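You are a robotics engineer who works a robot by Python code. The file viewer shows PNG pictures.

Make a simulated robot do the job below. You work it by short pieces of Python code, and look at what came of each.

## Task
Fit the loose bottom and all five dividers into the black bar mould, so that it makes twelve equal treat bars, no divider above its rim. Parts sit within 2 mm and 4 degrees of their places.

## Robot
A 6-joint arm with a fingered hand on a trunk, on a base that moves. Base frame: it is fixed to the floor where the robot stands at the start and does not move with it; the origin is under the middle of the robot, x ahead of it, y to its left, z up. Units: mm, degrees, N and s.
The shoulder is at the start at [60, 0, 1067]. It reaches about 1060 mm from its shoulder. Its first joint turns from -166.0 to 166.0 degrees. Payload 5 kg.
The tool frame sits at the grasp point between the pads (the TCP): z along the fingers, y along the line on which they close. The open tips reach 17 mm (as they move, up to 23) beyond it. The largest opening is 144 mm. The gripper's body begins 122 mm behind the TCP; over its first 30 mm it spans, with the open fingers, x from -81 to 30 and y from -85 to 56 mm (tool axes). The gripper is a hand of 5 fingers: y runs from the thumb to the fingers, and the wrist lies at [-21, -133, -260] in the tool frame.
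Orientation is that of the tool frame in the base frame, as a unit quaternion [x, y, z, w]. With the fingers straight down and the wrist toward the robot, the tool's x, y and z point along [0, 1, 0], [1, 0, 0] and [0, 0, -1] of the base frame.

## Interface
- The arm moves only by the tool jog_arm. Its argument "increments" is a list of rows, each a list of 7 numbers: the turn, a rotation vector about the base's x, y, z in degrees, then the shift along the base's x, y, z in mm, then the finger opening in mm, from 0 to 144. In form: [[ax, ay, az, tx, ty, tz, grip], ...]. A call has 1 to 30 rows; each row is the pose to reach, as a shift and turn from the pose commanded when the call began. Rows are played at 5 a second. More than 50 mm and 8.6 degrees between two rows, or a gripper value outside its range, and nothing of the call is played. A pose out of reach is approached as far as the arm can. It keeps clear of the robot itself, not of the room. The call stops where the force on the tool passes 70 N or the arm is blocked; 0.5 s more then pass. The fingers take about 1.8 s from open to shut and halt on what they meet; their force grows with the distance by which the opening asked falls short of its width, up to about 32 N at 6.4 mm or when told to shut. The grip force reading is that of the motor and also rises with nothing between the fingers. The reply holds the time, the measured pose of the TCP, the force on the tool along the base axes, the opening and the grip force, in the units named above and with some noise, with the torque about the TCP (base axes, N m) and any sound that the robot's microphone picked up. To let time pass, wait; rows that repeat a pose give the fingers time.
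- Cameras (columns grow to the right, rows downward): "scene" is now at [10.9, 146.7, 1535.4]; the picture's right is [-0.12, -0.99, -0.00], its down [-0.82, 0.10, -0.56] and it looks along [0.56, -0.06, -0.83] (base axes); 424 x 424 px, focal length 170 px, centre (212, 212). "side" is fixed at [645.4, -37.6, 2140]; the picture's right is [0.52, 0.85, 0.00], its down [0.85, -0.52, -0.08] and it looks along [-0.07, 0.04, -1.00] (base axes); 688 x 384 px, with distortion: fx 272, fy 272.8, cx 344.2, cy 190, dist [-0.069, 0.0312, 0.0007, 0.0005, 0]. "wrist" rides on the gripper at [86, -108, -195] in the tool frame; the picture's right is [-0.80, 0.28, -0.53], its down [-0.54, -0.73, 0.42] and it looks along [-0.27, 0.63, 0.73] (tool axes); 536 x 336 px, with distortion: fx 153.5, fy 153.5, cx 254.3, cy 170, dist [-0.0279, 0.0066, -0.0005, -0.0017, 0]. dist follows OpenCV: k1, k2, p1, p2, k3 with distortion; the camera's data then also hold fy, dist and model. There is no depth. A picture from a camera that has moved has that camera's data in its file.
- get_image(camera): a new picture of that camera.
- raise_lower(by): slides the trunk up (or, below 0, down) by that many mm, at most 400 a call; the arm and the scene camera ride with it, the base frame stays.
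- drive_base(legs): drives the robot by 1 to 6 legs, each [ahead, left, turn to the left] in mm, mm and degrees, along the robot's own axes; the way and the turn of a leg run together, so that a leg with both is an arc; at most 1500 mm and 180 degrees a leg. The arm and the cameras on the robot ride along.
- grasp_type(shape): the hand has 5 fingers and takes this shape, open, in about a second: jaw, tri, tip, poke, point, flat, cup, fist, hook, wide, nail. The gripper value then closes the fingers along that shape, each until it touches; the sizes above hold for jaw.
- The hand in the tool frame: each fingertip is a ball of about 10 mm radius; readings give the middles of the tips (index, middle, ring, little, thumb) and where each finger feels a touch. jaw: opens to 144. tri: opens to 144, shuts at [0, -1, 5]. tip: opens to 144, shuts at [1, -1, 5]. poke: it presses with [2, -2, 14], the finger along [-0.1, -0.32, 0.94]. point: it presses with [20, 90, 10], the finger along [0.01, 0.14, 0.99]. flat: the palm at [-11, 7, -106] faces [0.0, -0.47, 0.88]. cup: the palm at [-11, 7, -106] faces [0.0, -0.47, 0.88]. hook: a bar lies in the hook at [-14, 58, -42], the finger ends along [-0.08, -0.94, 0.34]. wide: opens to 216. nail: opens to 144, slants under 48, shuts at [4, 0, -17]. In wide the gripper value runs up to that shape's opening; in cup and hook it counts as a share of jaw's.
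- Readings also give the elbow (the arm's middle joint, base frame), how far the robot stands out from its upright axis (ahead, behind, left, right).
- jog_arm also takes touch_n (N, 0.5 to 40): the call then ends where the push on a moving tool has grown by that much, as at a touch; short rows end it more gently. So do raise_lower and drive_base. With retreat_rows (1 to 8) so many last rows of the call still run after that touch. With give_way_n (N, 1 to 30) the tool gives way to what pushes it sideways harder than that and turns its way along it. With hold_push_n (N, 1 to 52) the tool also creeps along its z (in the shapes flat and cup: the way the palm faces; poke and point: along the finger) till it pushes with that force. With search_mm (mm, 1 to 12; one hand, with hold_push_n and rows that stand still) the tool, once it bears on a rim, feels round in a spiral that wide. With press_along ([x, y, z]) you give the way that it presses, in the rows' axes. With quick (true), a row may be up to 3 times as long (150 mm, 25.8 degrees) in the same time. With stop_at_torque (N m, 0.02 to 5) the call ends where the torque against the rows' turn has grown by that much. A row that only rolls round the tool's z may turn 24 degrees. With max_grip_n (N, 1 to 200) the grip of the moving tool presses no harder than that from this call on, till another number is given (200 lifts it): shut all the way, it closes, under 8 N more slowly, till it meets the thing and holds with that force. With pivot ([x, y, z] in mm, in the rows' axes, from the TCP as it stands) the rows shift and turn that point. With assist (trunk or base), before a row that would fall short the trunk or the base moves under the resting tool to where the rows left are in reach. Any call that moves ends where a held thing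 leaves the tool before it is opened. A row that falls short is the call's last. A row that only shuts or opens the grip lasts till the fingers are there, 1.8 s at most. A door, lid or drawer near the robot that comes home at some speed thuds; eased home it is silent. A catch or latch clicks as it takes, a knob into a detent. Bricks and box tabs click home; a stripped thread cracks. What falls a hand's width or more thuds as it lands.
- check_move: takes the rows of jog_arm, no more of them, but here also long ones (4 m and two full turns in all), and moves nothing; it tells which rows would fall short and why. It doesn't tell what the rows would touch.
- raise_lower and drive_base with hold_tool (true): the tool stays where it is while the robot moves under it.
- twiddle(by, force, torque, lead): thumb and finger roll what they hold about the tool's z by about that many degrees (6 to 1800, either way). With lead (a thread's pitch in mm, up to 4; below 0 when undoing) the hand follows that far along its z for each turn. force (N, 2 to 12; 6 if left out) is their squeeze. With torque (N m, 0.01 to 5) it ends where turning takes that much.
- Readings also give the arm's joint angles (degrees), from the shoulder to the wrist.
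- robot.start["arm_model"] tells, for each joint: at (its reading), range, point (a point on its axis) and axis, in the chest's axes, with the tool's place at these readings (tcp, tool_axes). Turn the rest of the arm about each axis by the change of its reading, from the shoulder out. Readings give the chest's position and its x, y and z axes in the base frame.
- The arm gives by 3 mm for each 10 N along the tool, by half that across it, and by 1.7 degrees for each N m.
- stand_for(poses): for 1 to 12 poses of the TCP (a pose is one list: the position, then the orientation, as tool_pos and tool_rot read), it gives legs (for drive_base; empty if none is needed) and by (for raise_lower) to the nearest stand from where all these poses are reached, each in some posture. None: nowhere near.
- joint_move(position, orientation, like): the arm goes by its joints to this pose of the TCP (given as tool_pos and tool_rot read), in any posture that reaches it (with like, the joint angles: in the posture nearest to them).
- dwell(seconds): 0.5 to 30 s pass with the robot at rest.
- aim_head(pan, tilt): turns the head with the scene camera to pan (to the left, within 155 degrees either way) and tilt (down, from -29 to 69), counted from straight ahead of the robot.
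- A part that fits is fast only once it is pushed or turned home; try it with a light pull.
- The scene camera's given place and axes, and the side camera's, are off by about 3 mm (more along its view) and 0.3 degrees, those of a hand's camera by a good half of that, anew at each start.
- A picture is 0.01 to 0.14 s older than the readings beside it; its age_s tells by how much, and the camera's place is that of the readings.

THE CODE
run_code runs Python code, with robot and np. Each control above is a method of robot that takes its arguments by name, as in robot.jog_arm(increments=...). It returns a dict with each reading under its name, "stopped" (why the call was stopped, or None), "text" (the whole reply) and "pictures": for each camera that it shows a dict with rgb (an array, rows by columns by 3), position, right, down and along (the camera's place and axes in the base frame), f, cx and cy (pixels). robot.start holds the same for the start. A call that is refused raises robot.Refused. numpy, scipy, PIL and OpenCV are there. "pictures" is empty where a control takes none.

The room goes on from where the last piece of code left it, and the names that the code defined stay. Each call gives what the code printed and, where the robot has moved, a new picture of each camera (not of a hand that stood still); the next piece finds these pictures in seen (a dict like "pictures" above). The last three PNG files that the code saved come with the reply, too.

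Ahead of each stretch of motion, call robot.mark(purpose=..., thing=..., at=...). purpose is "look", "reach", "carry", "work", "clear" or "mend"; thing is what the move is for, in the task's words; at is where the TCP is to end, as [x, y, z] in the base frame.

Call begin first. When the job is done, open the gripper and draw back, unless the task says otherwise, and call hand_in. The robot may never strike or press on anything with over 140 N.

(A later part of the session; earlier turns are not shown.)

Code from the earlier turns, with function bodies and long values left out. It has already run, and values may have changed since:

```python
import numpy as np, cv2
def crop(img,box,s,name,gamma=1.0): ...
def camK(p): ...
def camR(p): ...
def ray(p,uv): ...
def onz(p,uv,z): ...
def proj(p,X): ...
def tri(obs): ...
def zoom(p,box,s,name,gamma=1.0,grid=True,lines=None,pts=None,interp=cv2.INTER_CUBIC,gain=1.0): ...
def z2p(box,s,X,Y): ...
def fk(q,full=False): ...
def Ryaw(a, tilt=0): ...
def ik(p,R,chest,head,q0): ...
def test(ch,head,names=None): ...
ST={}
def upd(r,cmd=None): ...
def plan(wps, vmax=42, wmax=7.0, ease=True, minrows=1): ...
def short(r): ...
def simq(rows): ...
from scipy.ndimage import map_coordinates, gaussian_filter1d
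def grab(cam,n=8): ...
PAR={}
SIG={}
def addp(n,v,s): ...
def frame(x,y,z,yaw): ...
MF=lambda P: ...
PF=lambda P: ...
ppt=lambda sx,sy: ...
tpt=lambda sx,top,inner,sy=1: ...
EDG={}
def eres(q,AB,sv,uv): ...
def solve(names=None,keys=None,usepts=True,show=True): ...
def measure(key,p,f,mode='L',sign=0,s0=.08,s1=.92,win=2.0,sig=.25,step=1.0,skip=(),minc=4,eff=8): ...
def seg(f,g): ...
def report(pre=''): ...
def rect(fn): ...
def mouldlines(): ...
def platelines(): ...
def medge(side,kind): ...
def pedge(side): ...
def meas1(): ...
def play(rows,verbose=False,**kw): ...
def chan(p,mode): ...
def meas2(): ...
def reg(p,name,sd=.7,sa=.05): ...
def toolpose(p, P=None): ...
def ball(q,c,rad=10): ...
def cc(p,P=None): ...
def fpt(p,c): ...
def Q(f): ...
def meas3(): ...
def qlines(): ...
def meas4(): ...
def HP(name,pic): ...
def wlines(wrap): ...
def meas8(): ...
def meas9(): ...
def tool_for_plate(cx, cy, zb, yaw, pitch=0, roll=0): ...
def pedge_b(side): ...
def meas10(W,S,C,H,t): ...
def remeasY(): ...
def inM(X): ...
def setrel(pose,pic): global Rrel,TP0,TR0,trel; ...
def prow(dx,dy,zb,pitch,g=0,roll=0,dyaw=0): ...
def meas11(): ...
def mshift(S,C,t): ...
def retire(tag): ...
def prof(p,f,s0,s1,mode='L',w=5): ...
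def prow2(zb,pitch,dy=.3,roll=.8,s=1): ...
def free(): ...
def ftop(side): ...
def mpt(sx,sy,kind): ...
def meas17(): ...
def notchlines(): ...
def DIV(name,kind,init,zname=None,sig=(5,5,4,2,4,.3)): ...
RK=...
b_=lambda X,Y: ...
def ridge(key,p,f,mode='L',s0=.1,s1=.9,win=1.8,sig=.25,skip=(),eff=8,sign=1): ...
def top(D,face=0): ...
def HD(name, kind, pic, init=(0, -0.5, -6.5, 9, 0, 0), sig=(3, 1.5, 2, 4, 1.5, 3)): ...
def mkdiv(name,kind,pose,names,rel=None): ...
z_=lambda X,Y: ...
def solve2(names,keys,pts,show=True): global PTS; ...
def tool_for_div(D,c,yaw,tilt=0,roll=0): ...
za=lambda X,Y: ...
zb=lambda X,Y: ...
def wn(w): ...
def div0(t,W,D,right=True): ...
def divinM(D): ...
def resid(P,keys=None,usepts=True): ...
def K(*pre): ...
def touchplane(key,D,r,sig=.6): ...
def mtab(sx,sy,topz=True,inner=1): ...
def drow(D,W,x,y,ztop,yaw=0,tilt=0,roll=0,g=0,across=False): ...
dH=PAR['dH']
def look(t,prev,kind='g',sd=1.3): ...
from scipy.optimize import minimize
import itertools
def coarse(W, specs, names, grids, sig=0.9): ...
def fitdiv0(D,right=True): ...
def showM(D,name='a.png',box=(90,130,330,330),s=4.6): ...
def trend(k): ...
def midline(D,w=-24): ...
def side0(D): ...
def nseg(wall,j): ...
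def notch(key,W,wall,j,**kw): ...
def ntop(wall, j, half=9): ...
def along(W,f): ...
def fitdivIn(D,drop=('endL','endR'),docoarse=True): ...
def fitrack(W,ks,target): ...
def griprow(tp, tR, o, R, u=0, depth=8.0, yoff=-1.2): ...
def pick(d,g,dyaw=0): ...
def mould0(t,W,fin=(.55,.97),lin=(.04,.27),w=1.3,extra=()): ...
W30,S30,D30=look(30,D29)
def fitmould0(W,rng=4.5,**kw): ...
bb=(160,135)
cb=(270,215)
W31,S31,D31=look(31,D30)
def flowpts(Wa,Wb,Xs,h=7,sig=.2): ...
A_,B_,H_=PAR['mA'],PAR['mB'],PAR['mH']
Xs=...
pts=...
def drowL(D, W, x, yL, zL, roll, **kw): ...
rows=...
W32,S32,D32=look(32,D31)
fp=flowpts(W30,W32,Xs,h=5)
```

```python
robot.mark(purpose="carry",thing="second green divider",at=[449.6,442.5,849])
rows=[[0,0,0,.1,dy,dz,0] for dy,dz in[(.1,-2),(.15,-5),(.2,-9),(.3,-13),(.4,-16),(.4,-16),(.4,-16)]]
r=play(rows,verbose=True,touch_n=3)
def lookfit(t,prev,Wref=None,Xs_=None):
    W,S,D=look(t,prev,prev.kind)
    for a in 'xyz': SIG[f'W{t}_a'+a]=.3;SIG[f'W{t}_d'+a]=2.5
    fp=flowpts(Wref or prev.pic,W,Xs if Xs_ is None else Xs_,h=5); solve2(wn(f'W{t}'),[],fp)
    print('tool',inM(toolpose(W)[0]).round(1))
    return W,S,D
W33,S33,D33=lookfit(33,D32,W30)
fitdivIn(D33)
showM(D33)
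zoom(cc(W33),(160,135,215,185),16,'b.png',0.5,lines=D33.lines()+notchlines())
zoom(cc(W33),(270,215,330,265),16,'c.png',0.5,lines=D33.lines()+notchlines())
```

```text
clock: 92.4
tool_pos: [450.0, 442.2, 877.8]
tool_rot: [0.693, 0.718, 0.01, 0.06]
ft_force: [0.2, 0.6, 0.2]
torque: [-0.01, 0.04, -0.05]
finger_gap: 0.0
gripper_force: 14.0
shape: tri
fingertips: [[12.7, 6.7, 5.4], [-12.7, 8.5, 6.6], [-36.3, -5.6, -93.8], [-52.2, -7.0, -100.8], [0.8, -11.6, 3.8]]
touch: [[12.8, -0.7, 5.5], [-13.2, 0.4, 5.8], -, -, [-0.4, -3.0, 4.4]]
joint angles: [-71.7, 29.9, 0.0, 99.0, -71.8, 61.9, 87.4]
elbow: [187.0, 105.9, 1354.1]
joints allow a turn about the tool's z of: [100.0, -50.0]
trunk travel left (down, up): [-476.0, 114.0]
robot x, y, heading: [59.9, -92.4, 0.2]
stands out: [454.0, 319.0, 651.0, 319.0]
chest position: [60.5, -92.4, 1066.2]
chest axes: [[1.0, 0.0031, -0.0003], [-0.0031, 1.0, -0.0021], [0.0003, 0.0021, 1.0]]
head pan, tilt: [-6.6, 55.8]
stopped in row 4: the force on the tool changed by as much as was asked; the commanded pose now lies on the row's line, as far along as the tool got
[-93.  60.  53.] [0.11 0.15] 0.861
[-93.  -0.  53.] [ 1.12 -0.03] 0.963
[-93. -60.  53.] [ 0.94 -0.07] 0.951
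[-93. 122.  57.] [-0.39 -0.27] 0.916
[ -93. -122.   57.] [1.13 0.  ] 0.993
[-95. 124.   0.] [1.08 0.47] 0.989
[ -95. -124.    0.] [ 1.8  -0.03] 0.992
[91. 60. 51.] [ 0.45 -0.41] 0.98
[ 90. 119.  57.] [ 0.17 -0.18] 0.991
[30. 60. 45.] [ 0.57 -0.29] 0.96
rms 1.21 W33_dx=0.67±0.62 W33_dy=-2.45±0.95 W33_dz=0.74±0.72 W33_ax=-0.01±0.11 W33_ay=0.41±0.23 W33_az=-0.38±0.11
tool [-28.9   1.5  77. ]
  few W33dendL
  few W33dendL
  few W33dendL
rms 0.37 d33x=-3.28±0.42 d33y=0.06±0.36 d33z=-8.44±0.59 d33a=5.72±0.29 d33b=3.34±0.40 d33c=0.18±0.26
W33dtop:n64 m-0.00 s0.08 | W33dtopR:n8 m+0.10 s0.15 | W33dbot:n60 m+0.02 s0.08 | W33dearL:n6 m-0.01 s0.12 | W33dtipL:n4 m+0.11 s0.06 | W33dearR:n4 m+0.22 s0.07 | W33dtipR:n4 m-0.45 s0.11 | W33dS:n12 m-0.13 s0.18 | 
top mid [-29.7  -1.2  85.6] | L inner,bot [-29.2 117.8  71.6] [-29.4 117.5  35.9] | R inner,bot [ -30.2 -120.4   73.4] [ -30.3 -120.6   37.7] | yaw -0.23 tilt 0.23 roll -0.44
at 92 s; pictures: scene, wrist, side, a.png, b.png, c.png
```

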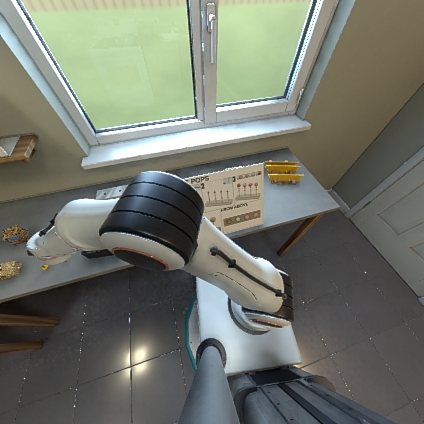

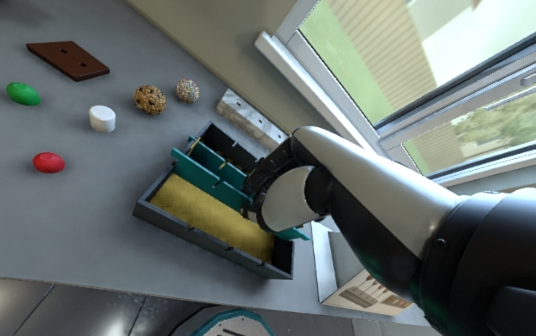

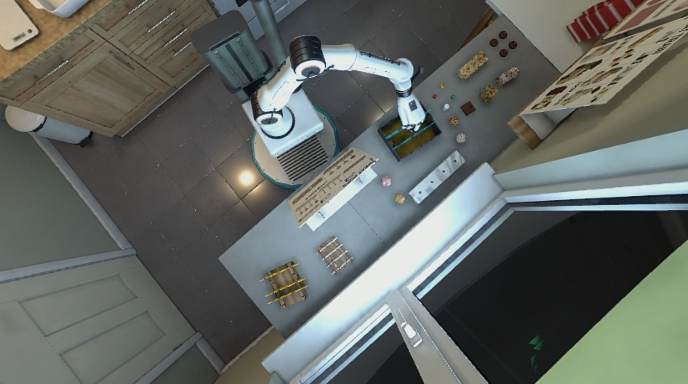

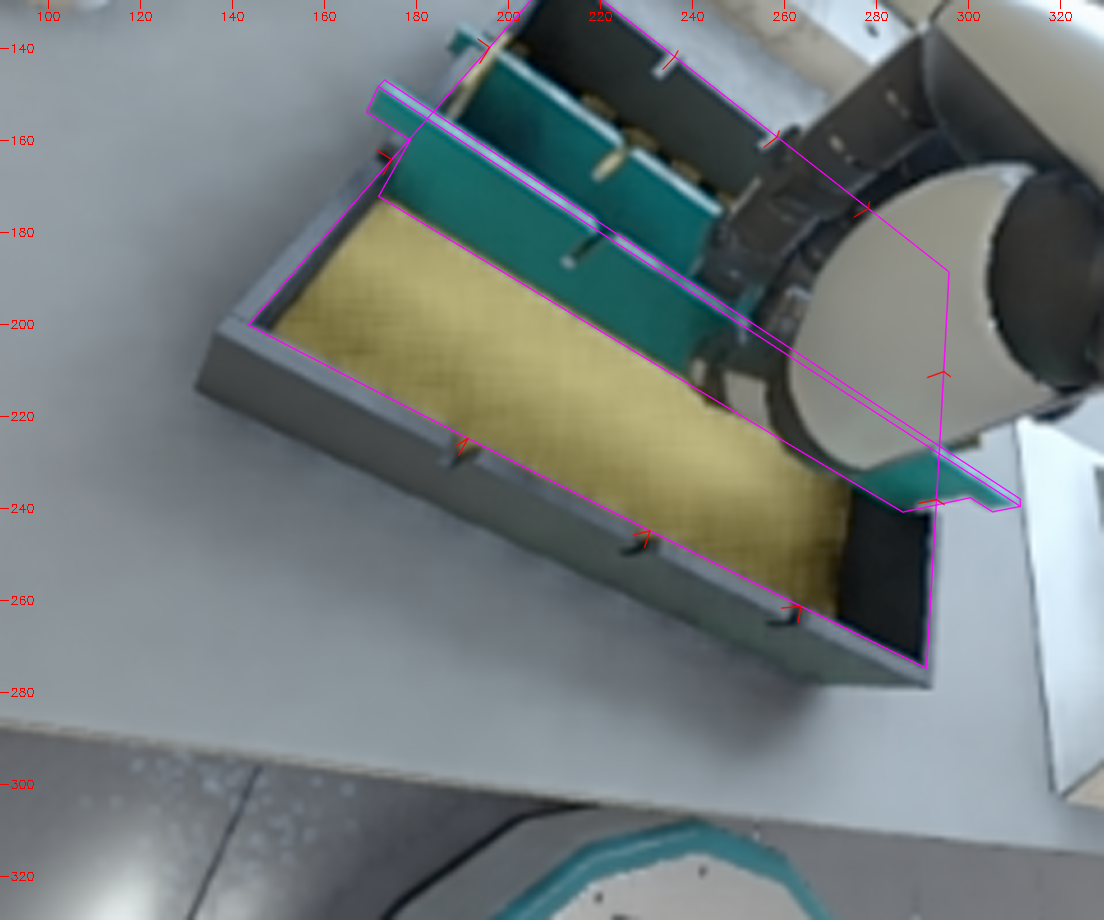

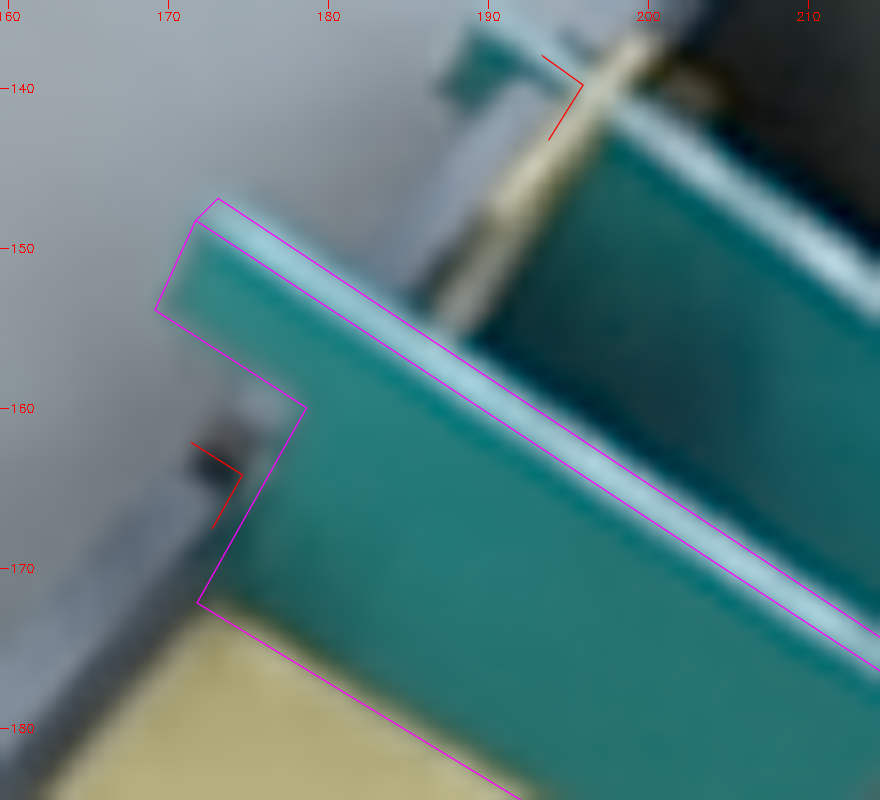

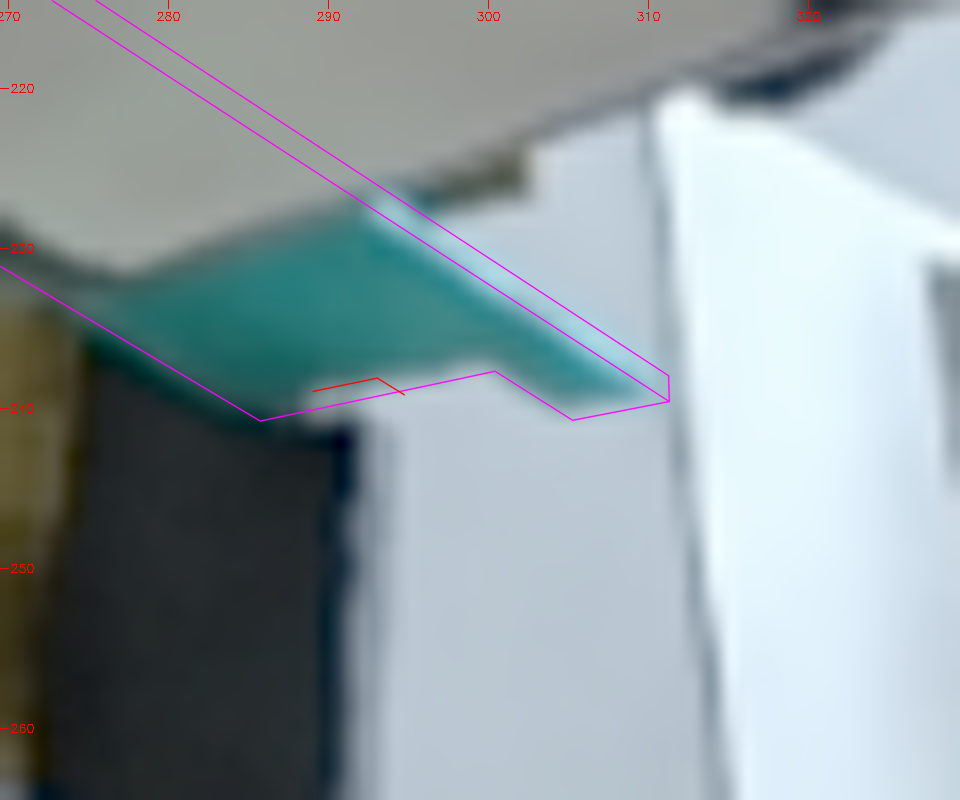

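```python
rr=robot.get_image(camera='side'); print([k for k in rr]); print(rr['text'][:600])
```

```text
['stopped', 'text', 'taken', 'pictures']
taken
at 92 s; pictures: none, as the robot has not moved
```

```python
rows=[[0,0,0,0,dy,dz,0] for dy,dz in[(.5,-1.5),(.7,-5),(.7,-9),(.7,-13),(.7,-17),(.7,-19),(.7,-19),(.7,-19)]]
r=play(rows,verbose=True,touch_n=6)
W34,S34,D34=lookfit(34,D33,W30)
fitdivIn(D34)
showM(D34)
zoom(cc(W34),(160,135,215,185),16,'b.png',0.5,lines=D34.lines()+notchlines())
zoom(cc(W34),(270,215,330,265),16,'c.png',0.5,lines=D34.lines()+notchlines())
```

```text
clock: 94.1
tool_pos: [450.4, 442.4, 860.3]
tool_rot: [0.693, 0.718, 0.01, 0.06]
ft_force: [-0.5, 1.0, -0.8]
mean force: [-0.56, 1.2, -0.19]
torque: [0.02, -0.01, 0.0]
finger_gap: 0.0
gripper_force: 13.0
shape: tri
fingertips: [[12.7, 6.7, 5.4], [-11.8, 7.4, 6.4], [-36.3, -5.6, -93.8], [-52.2, -7.0, -100.8], [0.7, -11.4, 4.7]]
touch: [[13.0, 0.3, 5.1], [-11.9, 0.2, 5.5], -, -, [1.2, -2.6, 4.0]]
joint angles: [-71.6, 31.5, 0.0, 99.6, -72.7, 60.4, 90.0]
elbow: [186.5, 113.9, 1348.0]
joints allow a turn about the tool's z of: [110.0, -50.0]
trunk travel left (down, up): [-476.0, 114.0]
robot x, y, heading: [59.9, -92.4, 0.2]
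stands out: [455.0, 319.0, 650.0, 319.0]
chest position: [60.5, -92.4, 1066.2]
chest axes: [[1.0, 0.0031, -0.0003], [-0.0031, 1.0, -0.0021], [0.0003, 0.0021, 1.0]]
head pan, tilt: [-6.6, 55.8]
[-93.  60.  53.] [ 1.09 -0.68] 0.839
[-93.  -0.  53.] [ 1.72 -0.88] 0.941
[-93. -60.  53.] [ 0.84 -0.97] 0.954
[-93. 122.  57.] [ 0.96 -0.82] 0.909
[ -93. -122.   57.] [ 0.56 -1.05] 0.99
[-95. 124.   0.] [2.35 0.  ] 0.989
[ -95. -124.    0.] [ 1.1  -0.75] 0.998
[91. 60. 51.] [ 0.55 -0.07] 0.965
[ 90. 119.  57.] [0.42 0.48] 0.985
[30. 60. 45.] [ 0.43 -0.07] 0.702
rms 1.59 W34_dx=-1.05±0.56 W34_dy=-2.47±0.79 W34_dz=1.15±0.67 W34_ax=-0.11±0.11 W34_ay=0.16±0.20 W34_az=-0.29±0.08
tool [-28.7   1.2  58.5]
  few W34dendL
  few W34dendL
  few W34dendL
rms 0.46 d34x=-2.59±0.44 d34y=-0.13±0.36 d34z=-8.68±0.58 d34a=5.36±0.29 d34b=3.14±0.42 d34c=0.10±0.28
W34dtop:n64 m-0.00 s0.12 | W34dtopR:n8 m-0.07 s0.12 | W34dbot:n60 m+0.06 s0.07 | W34dearL:n6 m-0.32 s0.37 | W34dtipL:n4 m+0.14 s0.05 | W34dearR:n4 m-0.04 s0.08 | W34dtipR:n4 m-0.63 s0.16 | W34dS:n12 m-0.13 s0.13 | 
top mid [-29.7  -0.8  67.3] | L inner,bot [-29.  118.2  52.8] [-28.9 117.7  17.1] | R inner,bot [ -30.2 -120.    55.7] [ -30.1 -120.4   20. ] | yaw -0.27 tilt -0.23 roll -0.70
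at 94 s; pictures: scene, wrist, side, a.png, b.png, c.png
```

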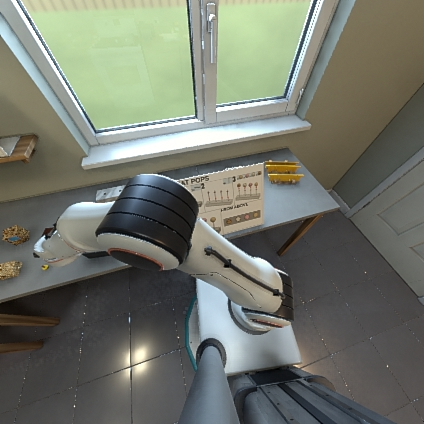

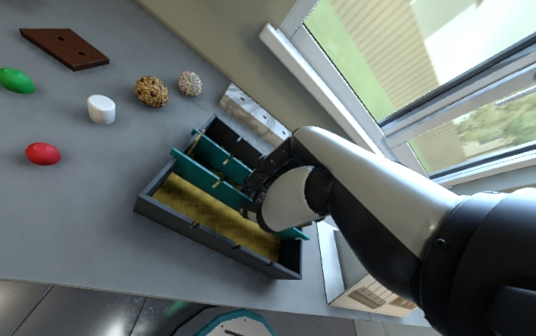

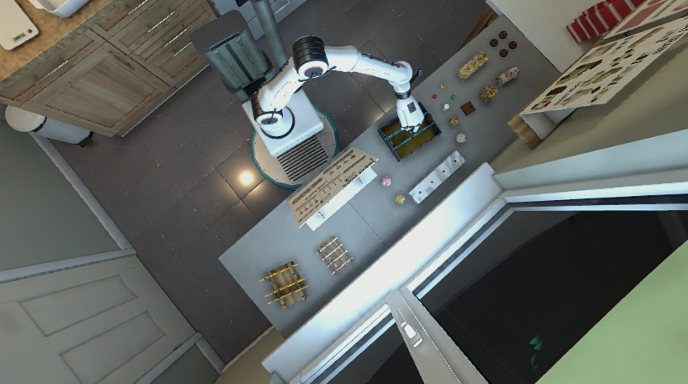

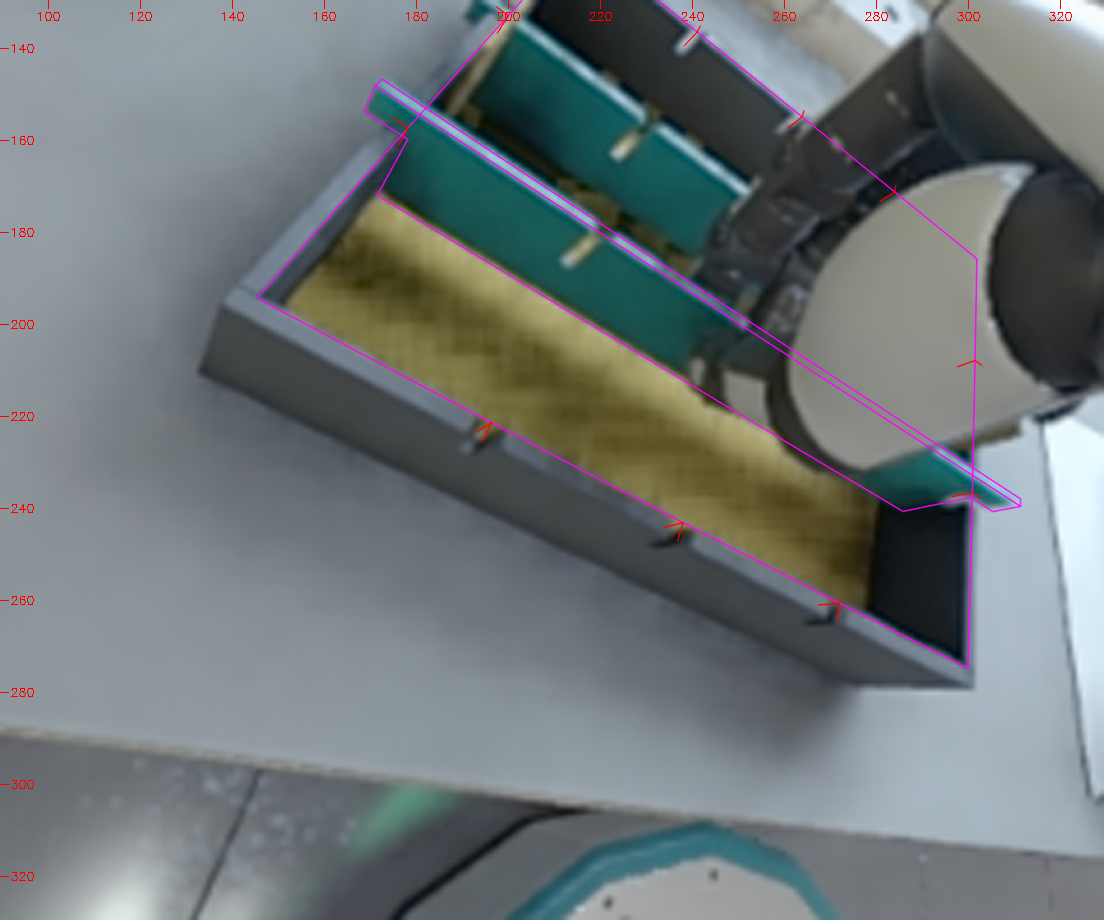

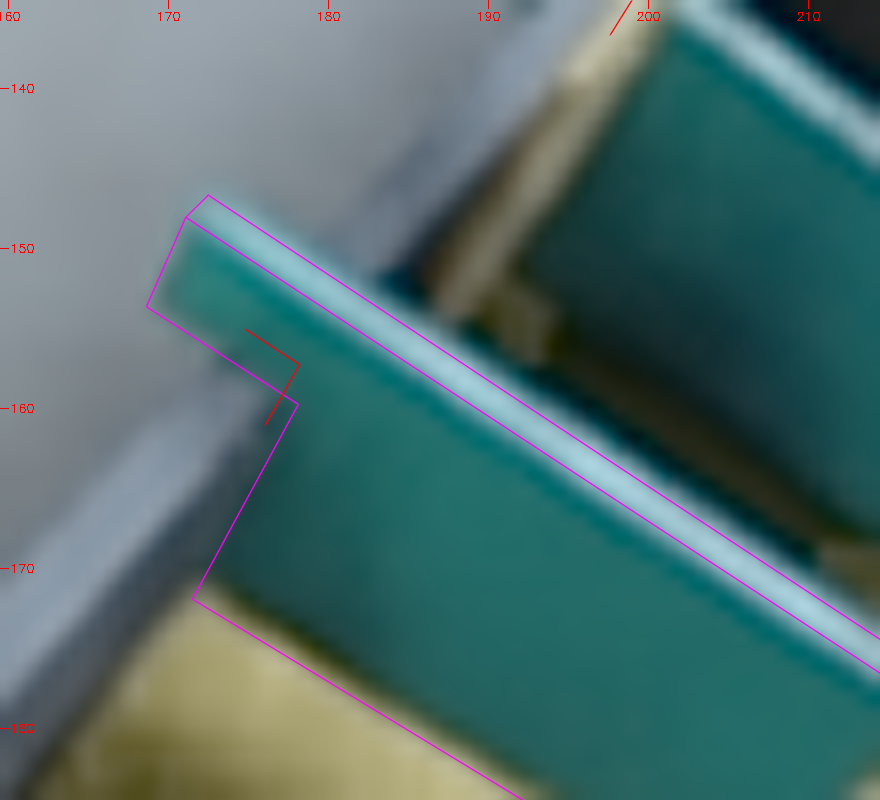

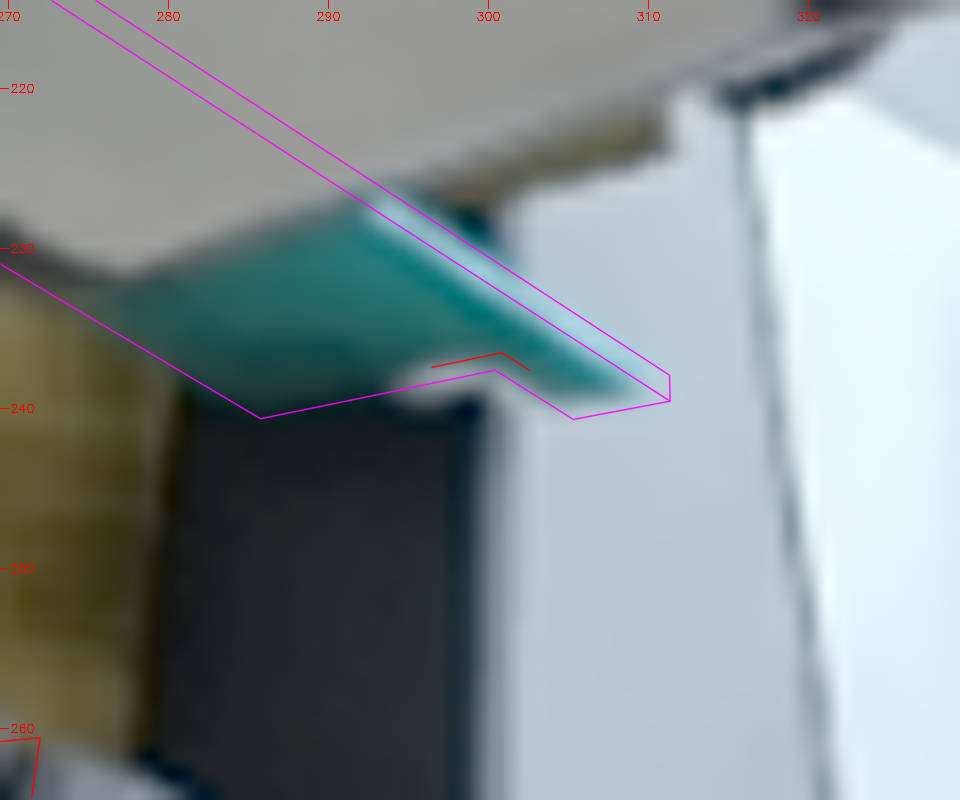

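```python
rows=[[0,0,0,0,dy,dz,0] for dy,dz in[(.2,-3),(.3,-6.5),(.3,-9),(.3,-11),(.3,-12.5),(.3,-14),(.3,-15)]]
r=play(rows,verbose=True,touch_n=6)
W35,S35,D35=lookfit(35,D34,W34,Xs[:9])
fitdivIn(D35)
showM(D35)
zoom(cc(W35),(160,120,220,175),16,'b.png',0.5)
zoom(cc(W35),(270,215,330,265),16,'c.png',0.5)
```

```text
clock: 96.0
tool_pos: [451.3, 443.0, 848.7]
tool_rot: [0.693, 0.718, 0.01, 0.06]
ft_force: [0.5, -0.6, 1.1]
torque: [0.06, -0.02, 0.0]
finger_gap: 0.0
gripper_force: 13.9
shape: tri
fingertips: [[12.7, 6.7, 5.4], [-11.8, 7.4, 6.4], [-36.3, -5.6, -93.8], [-52.2, -7.0, -100.8], [0.7, -11.4, 4.7]]
touch: [[13.0, 0.3, 4.4], [-11.4, -0.5, 4.7], -, -, [0.7, -3.4, 3.5]]
joint angles: [-71.7, 32.6, 0.0, 99.5, -73.2, 59.7, 91.4]
elbow: [188.1, 114.8, 1341.5]
joints allow a turn about the tool's z of: [110.0, -50.0]
trunk travel left (down, up): [-476.0, 114.0]
robot x, y, heading: [59.9, -92.4, 0.2]
stands out: [455.0, 319.0, 651.0, 319.0]
chest position: [60.4, -92.6, 1066.2]
chest axes: [[1.0, 0.0031, -0.0002], [-0.0031, 1.0, -0.002], [0.0002, 0.002, 1.0]]
head pan, tilt: [-6.6, 55.8]
stopped in row 7: the force on the tool changed by as much as was asked; the commanded pose now lies on the row's line, as far along as the tool got
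[-93.  60.  53.] [-0.15  2.11] 0.927
[-93.  -0.  53.] [0.38 1.76] 0.982
[-93. -60.  53.] [0.3  1.69] 0.97
[-93. 122.  57.] [-0.32  2.45] 0.99
[ -93. -122.   57.] [0.36 1.63] 0.995
[-95. 124.   0.] [-0.14  1.71] 0.993
[ -95. -124.    0.] [-0.14  1.57] 0.997
[91. 60. 51.] [-0.06  1.  ] 0.992
[ 90. 119.  57.] [-0.22  1.37] 0.989
rms 0.69 W35_dx=0.38±0.38 W35_dy=-1.39±0.46 W35_dz=1.58±0.44 W35_ax=-0.08±0.09 W35_ay=-0.03±0.13 W35_az=-0.07±0.07
tool [-28.6   2.   48.2]
  few W35dendL
  few W35dendR
  few W35dearR
  few W35dendL
  few W35dendR
  few W35dearR
  few W35dendL
  few W35dendR
  few W35dearR
rms 0.97 d35x=-3.18±0.41 d35y=-0.14±0.35 d35z=-8.64±0.56 d35a=7.11±0.35 d35b=4.07±0.40 d35c=0.52±0.28
W35dtop:n64 m-0.01 s0.08 | W35dtopR:n8 m-0.14 s0.47 | W35dbot:n36 m+0.10 s0.85 | W35dearL:n4 m+0.21 s0.19 | W35dtipL:n4 m+0.13 s0.04 | W35dtipR:n3 m-0.47 s0.30 | W35dS:n12 m-0.11 s0.12 | 
top mid [-29.6  -0.5  57. ] | L inner,bot [-30.  118.5  44. ] [-30.9 118.6   8.4] | R inner,bot [ -29.9 -119.6   43.8] [ -30.9 -119.6    8.1] | yaw 0.01 tilt 1.54 roll 0.06
at 96 s; pictures: scene, wrist, side, a.png, b.png, c.png
```

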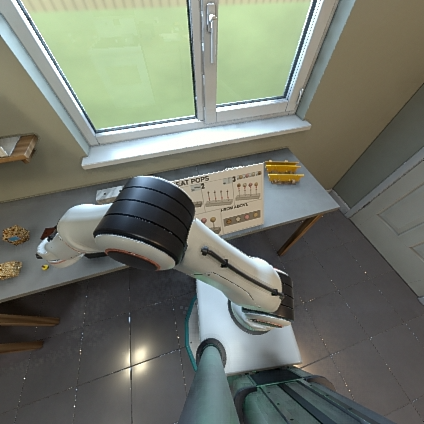

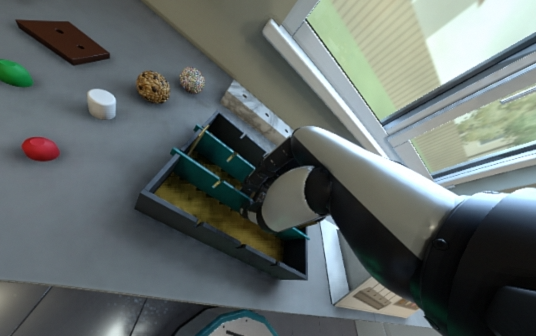

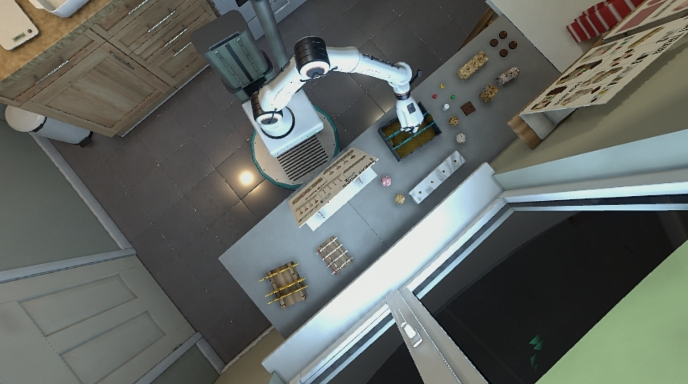

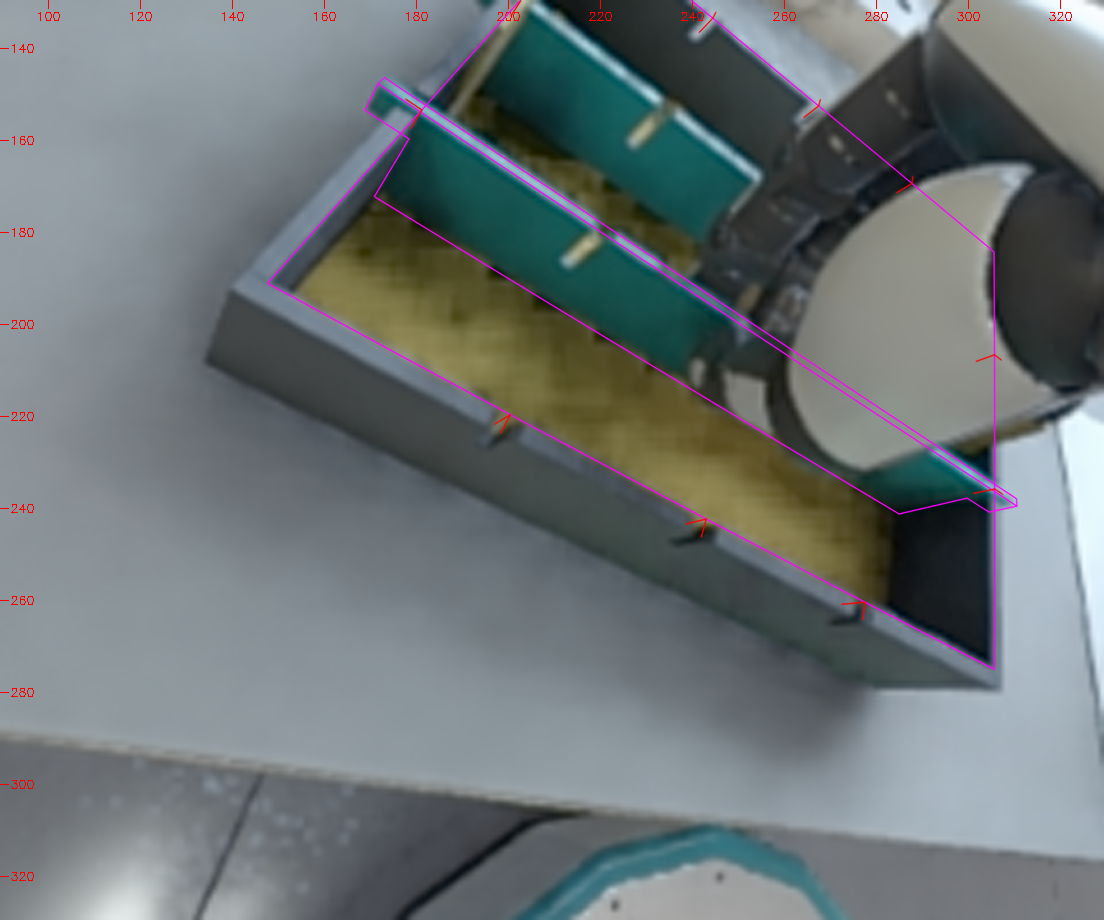

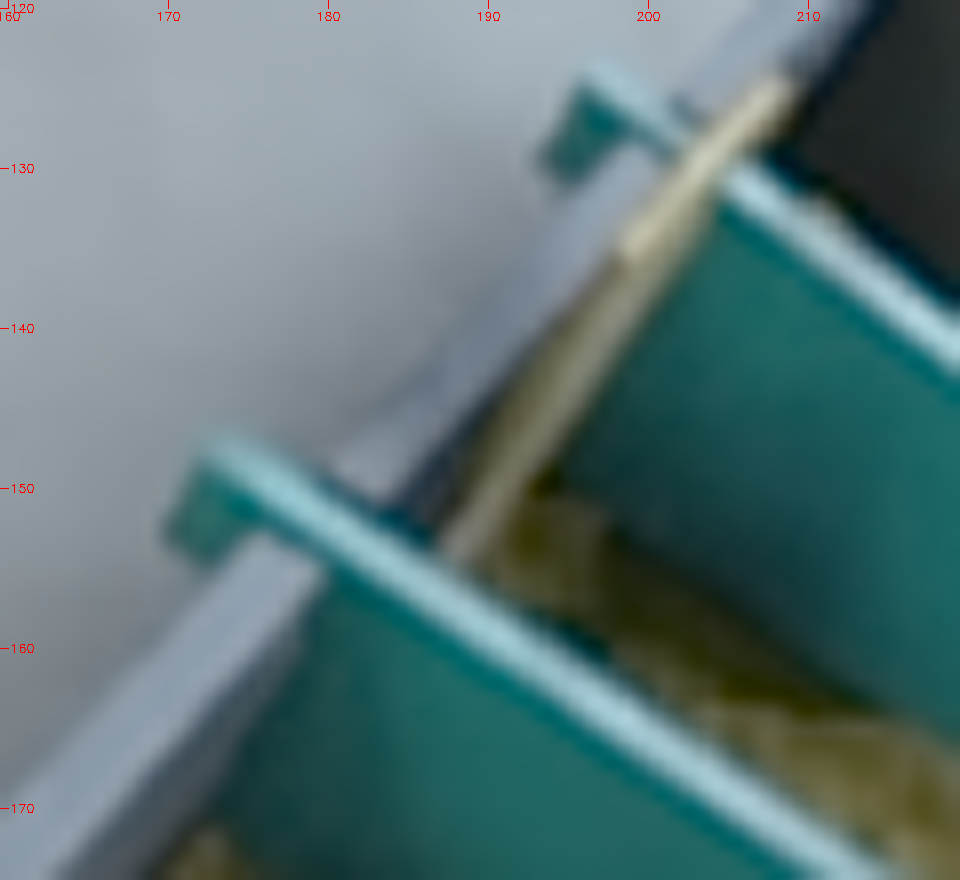

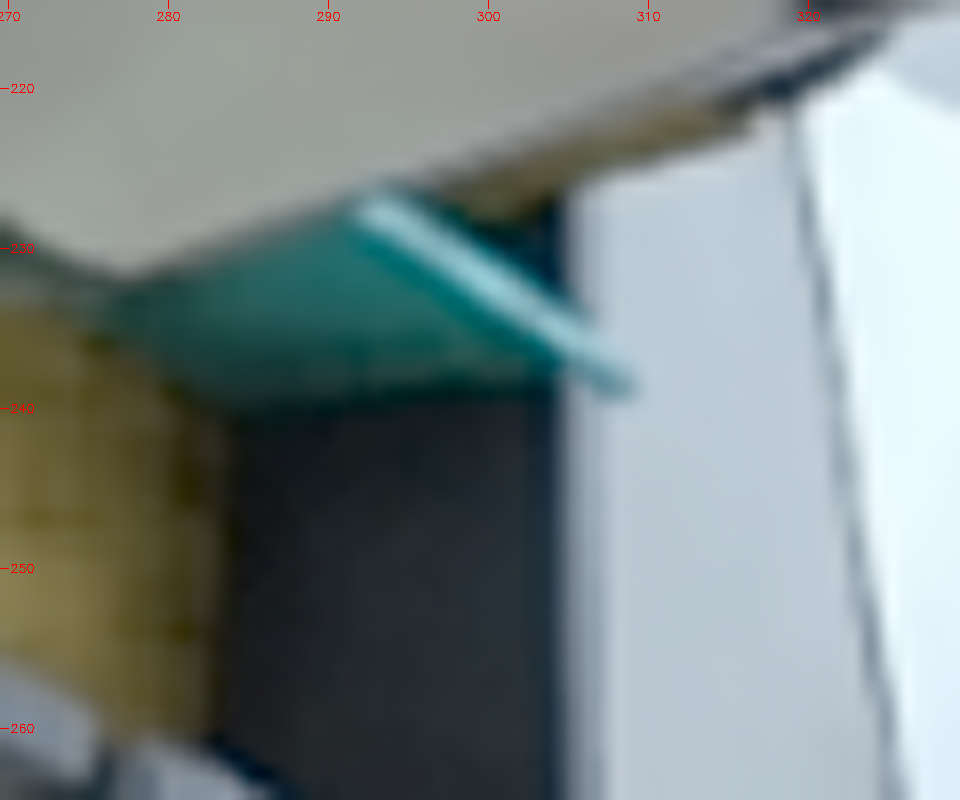

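```python
print({k:[round(PAR[f'r{k}_{a}'],2) for a in('x','y','yaw','tilt')] for k in RK})
x,y=PAR['ry1_x'],PAR['ry1_y'];Rr=Ryaw(PAR['ry1_yaw'],-6);p0=ST['cp']
rows=plan([(p0+[0,0,35],ST['cR'],18),((530,385,1060),Ryaw(0,-6),14),((600,150,1128),Ryaw(-2,-6),14),((690,-190,1122),Ryaw(-5,-6),14),((x-30,-410,1020),Rr,14),((x-8,y,925),Rr,14),((x-1,y,886),Rr,14)],vmax=49.5)
rows[:,6]=np.maximum(rows[:,6],14); rows[:2,6]=18
print(len(rows)); print(rows[:4].round(1))
print(robot.check_move(increments=rows.round(3).tolist())['text'])
```

```text
{'y1': [733.52, -446.68, -7.1, 0.29], 'g1': [771.57, -450.67, -7.07, -0.32], 'y2': [809.37, -455.38, -6.77, -0.78], 'y3': [847.43, -460.66, -7.17, 1.84], 'g2': [885.14, -464.48, -7.22, 0.54]}
27
[[  0.    0.    0.    0.    0.   24.5  18. ]
 [  0.3  -0.   -0.1   3.8  -2.   65.9  18. ]
 [  1.3  -0.1  -0.4  19.2 -10.8 111.5  16.7]
 [  2.6  -0.2  -0.9  40.5 -24.4 153.6  15.5]]
every row is in reach
fingertips at the last pose, as now bent (base frame): [[740.0, -434.0, 881.0], [739.0, -459.0, 880.0], [712.0, -481.0, 977.0], [708.0, -497.0, 984.0], [721.0, -444.0, 880.0]]
at 96 s; pictures: scene, wrist, side
```

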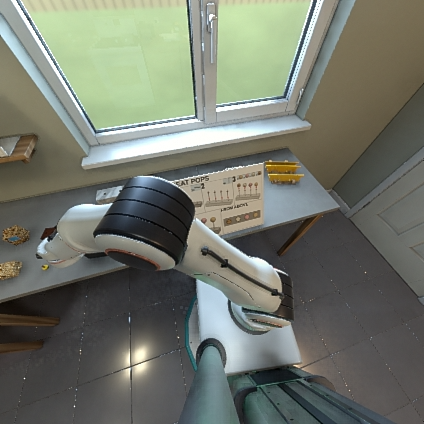

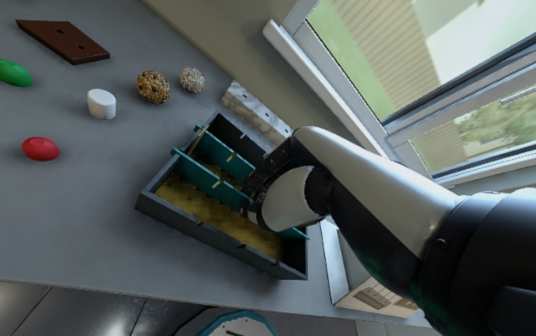

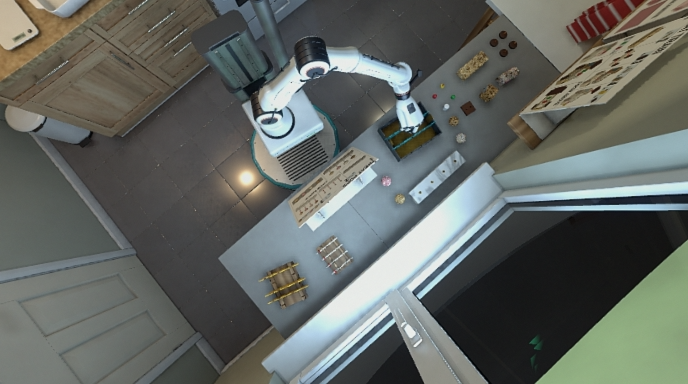

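```python
robot.mark(purpose="clear",thing="second green divider",at=list(p0+[0,0,35]))
r=play([[0,0,0,0,0,0,18]])
robot.mark(purpose="reach",thing="first yellow divider",at=[x,y,850])
r=play([[0,0,0,0,0,8,18]]+rows.tolist())
W36=grab('wrist',16);reg(W36,'W36',1.5)
tp,tR,o,R=fitrack(W36,['y1','y2','y3'],'y1')
zoom(cc(W36),(110,90,350,290),4.6,'a.png',0.7,lines=sum([RK[k].lines() for k in('y1','y2','y3')],[]))
S36=grab('side',12);C36=grab('scene',12)
zoom(cc(S36),(370,95,450,170),12,'b.png',0.6,lines=mouldlines()[:1]+notchlines())
```

```text
t 97.5 stop: None | pos [451.5, 443.0, 848.4] yaw 2.23 z [ 0.1001 -0.0688 -0.9926] | F [0.1, -0.1, -1.0] T [0.04, -0.01, 0.02] | gap 18.5 gf 0.1
t 103.6 stop: None | pos [735.8, -445.5, 884.8] yaw -7.00 z [ 0.1028 -0.0077 -0.9947] | F [-0.3, -0.2, 0.5] T [-0.03, 0.01, -0.02] | gap 12.8 gf 0.1
  few W36fy2
  few W36cy2
  few W36fy2
  few W36cy2
  few W36fy2
  few W36cy2
rms 1.22 W36_dx=0.45±0.78 W36_dy=-0.17±0.64 W36_dz=-0.15±0.58 W36_ax=-0.01±0.05 W36_ay=-0.01±0.05 W36_az=-0.00±0.05 ry1_x=734.15±0.65 ry1_y=-446.87±0.61 ry1_yaw=-7.81±0.18 ry1_tilt=3.14±1.03 ry2_x=809.43±0.66 ry2_y=-455.85±0.62 ry2_yaw=-7.30±0.29 ry2_tilt=-0.12±1.32 ry3_x=846.42±0.71 ry3_y=-459.85±0.66 ry3_yaw=-6.01±0.23 ry3_tilt=-6.36±1.69
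W36ry1:n52 m+0.03 s0.17 | W36ey1:n5 m-0.11 s0.03 | W36fy1:n7 m+0.57 s0.95 | W36ay1:n5 m+0.02 s0.08 | W36cy1:n5 m-0.92 s1.12 | W36ry2:n75 m+0.20 s0.99 | W36ey2:n5 m+0.01 s0.03 | W36ay2:n4 m+0.01 s0.06 | W36ry3:n70 m-0.08 s0.80 | W36ey3:n5 m+0.32 s0.34 | W36fy3:n5 m-0.34 s0.34 | W36ay3:n4 m-0.06 s0.06 | W36cy3:n4 m+0.45 s0.84 | 
tool [ 734.4 -445.1  884.2] divider [ 734.2 -446.9  857.9] yaw diff -0.71
at 104 s; pictures: scene, wrist, side, a.png, b.png
```

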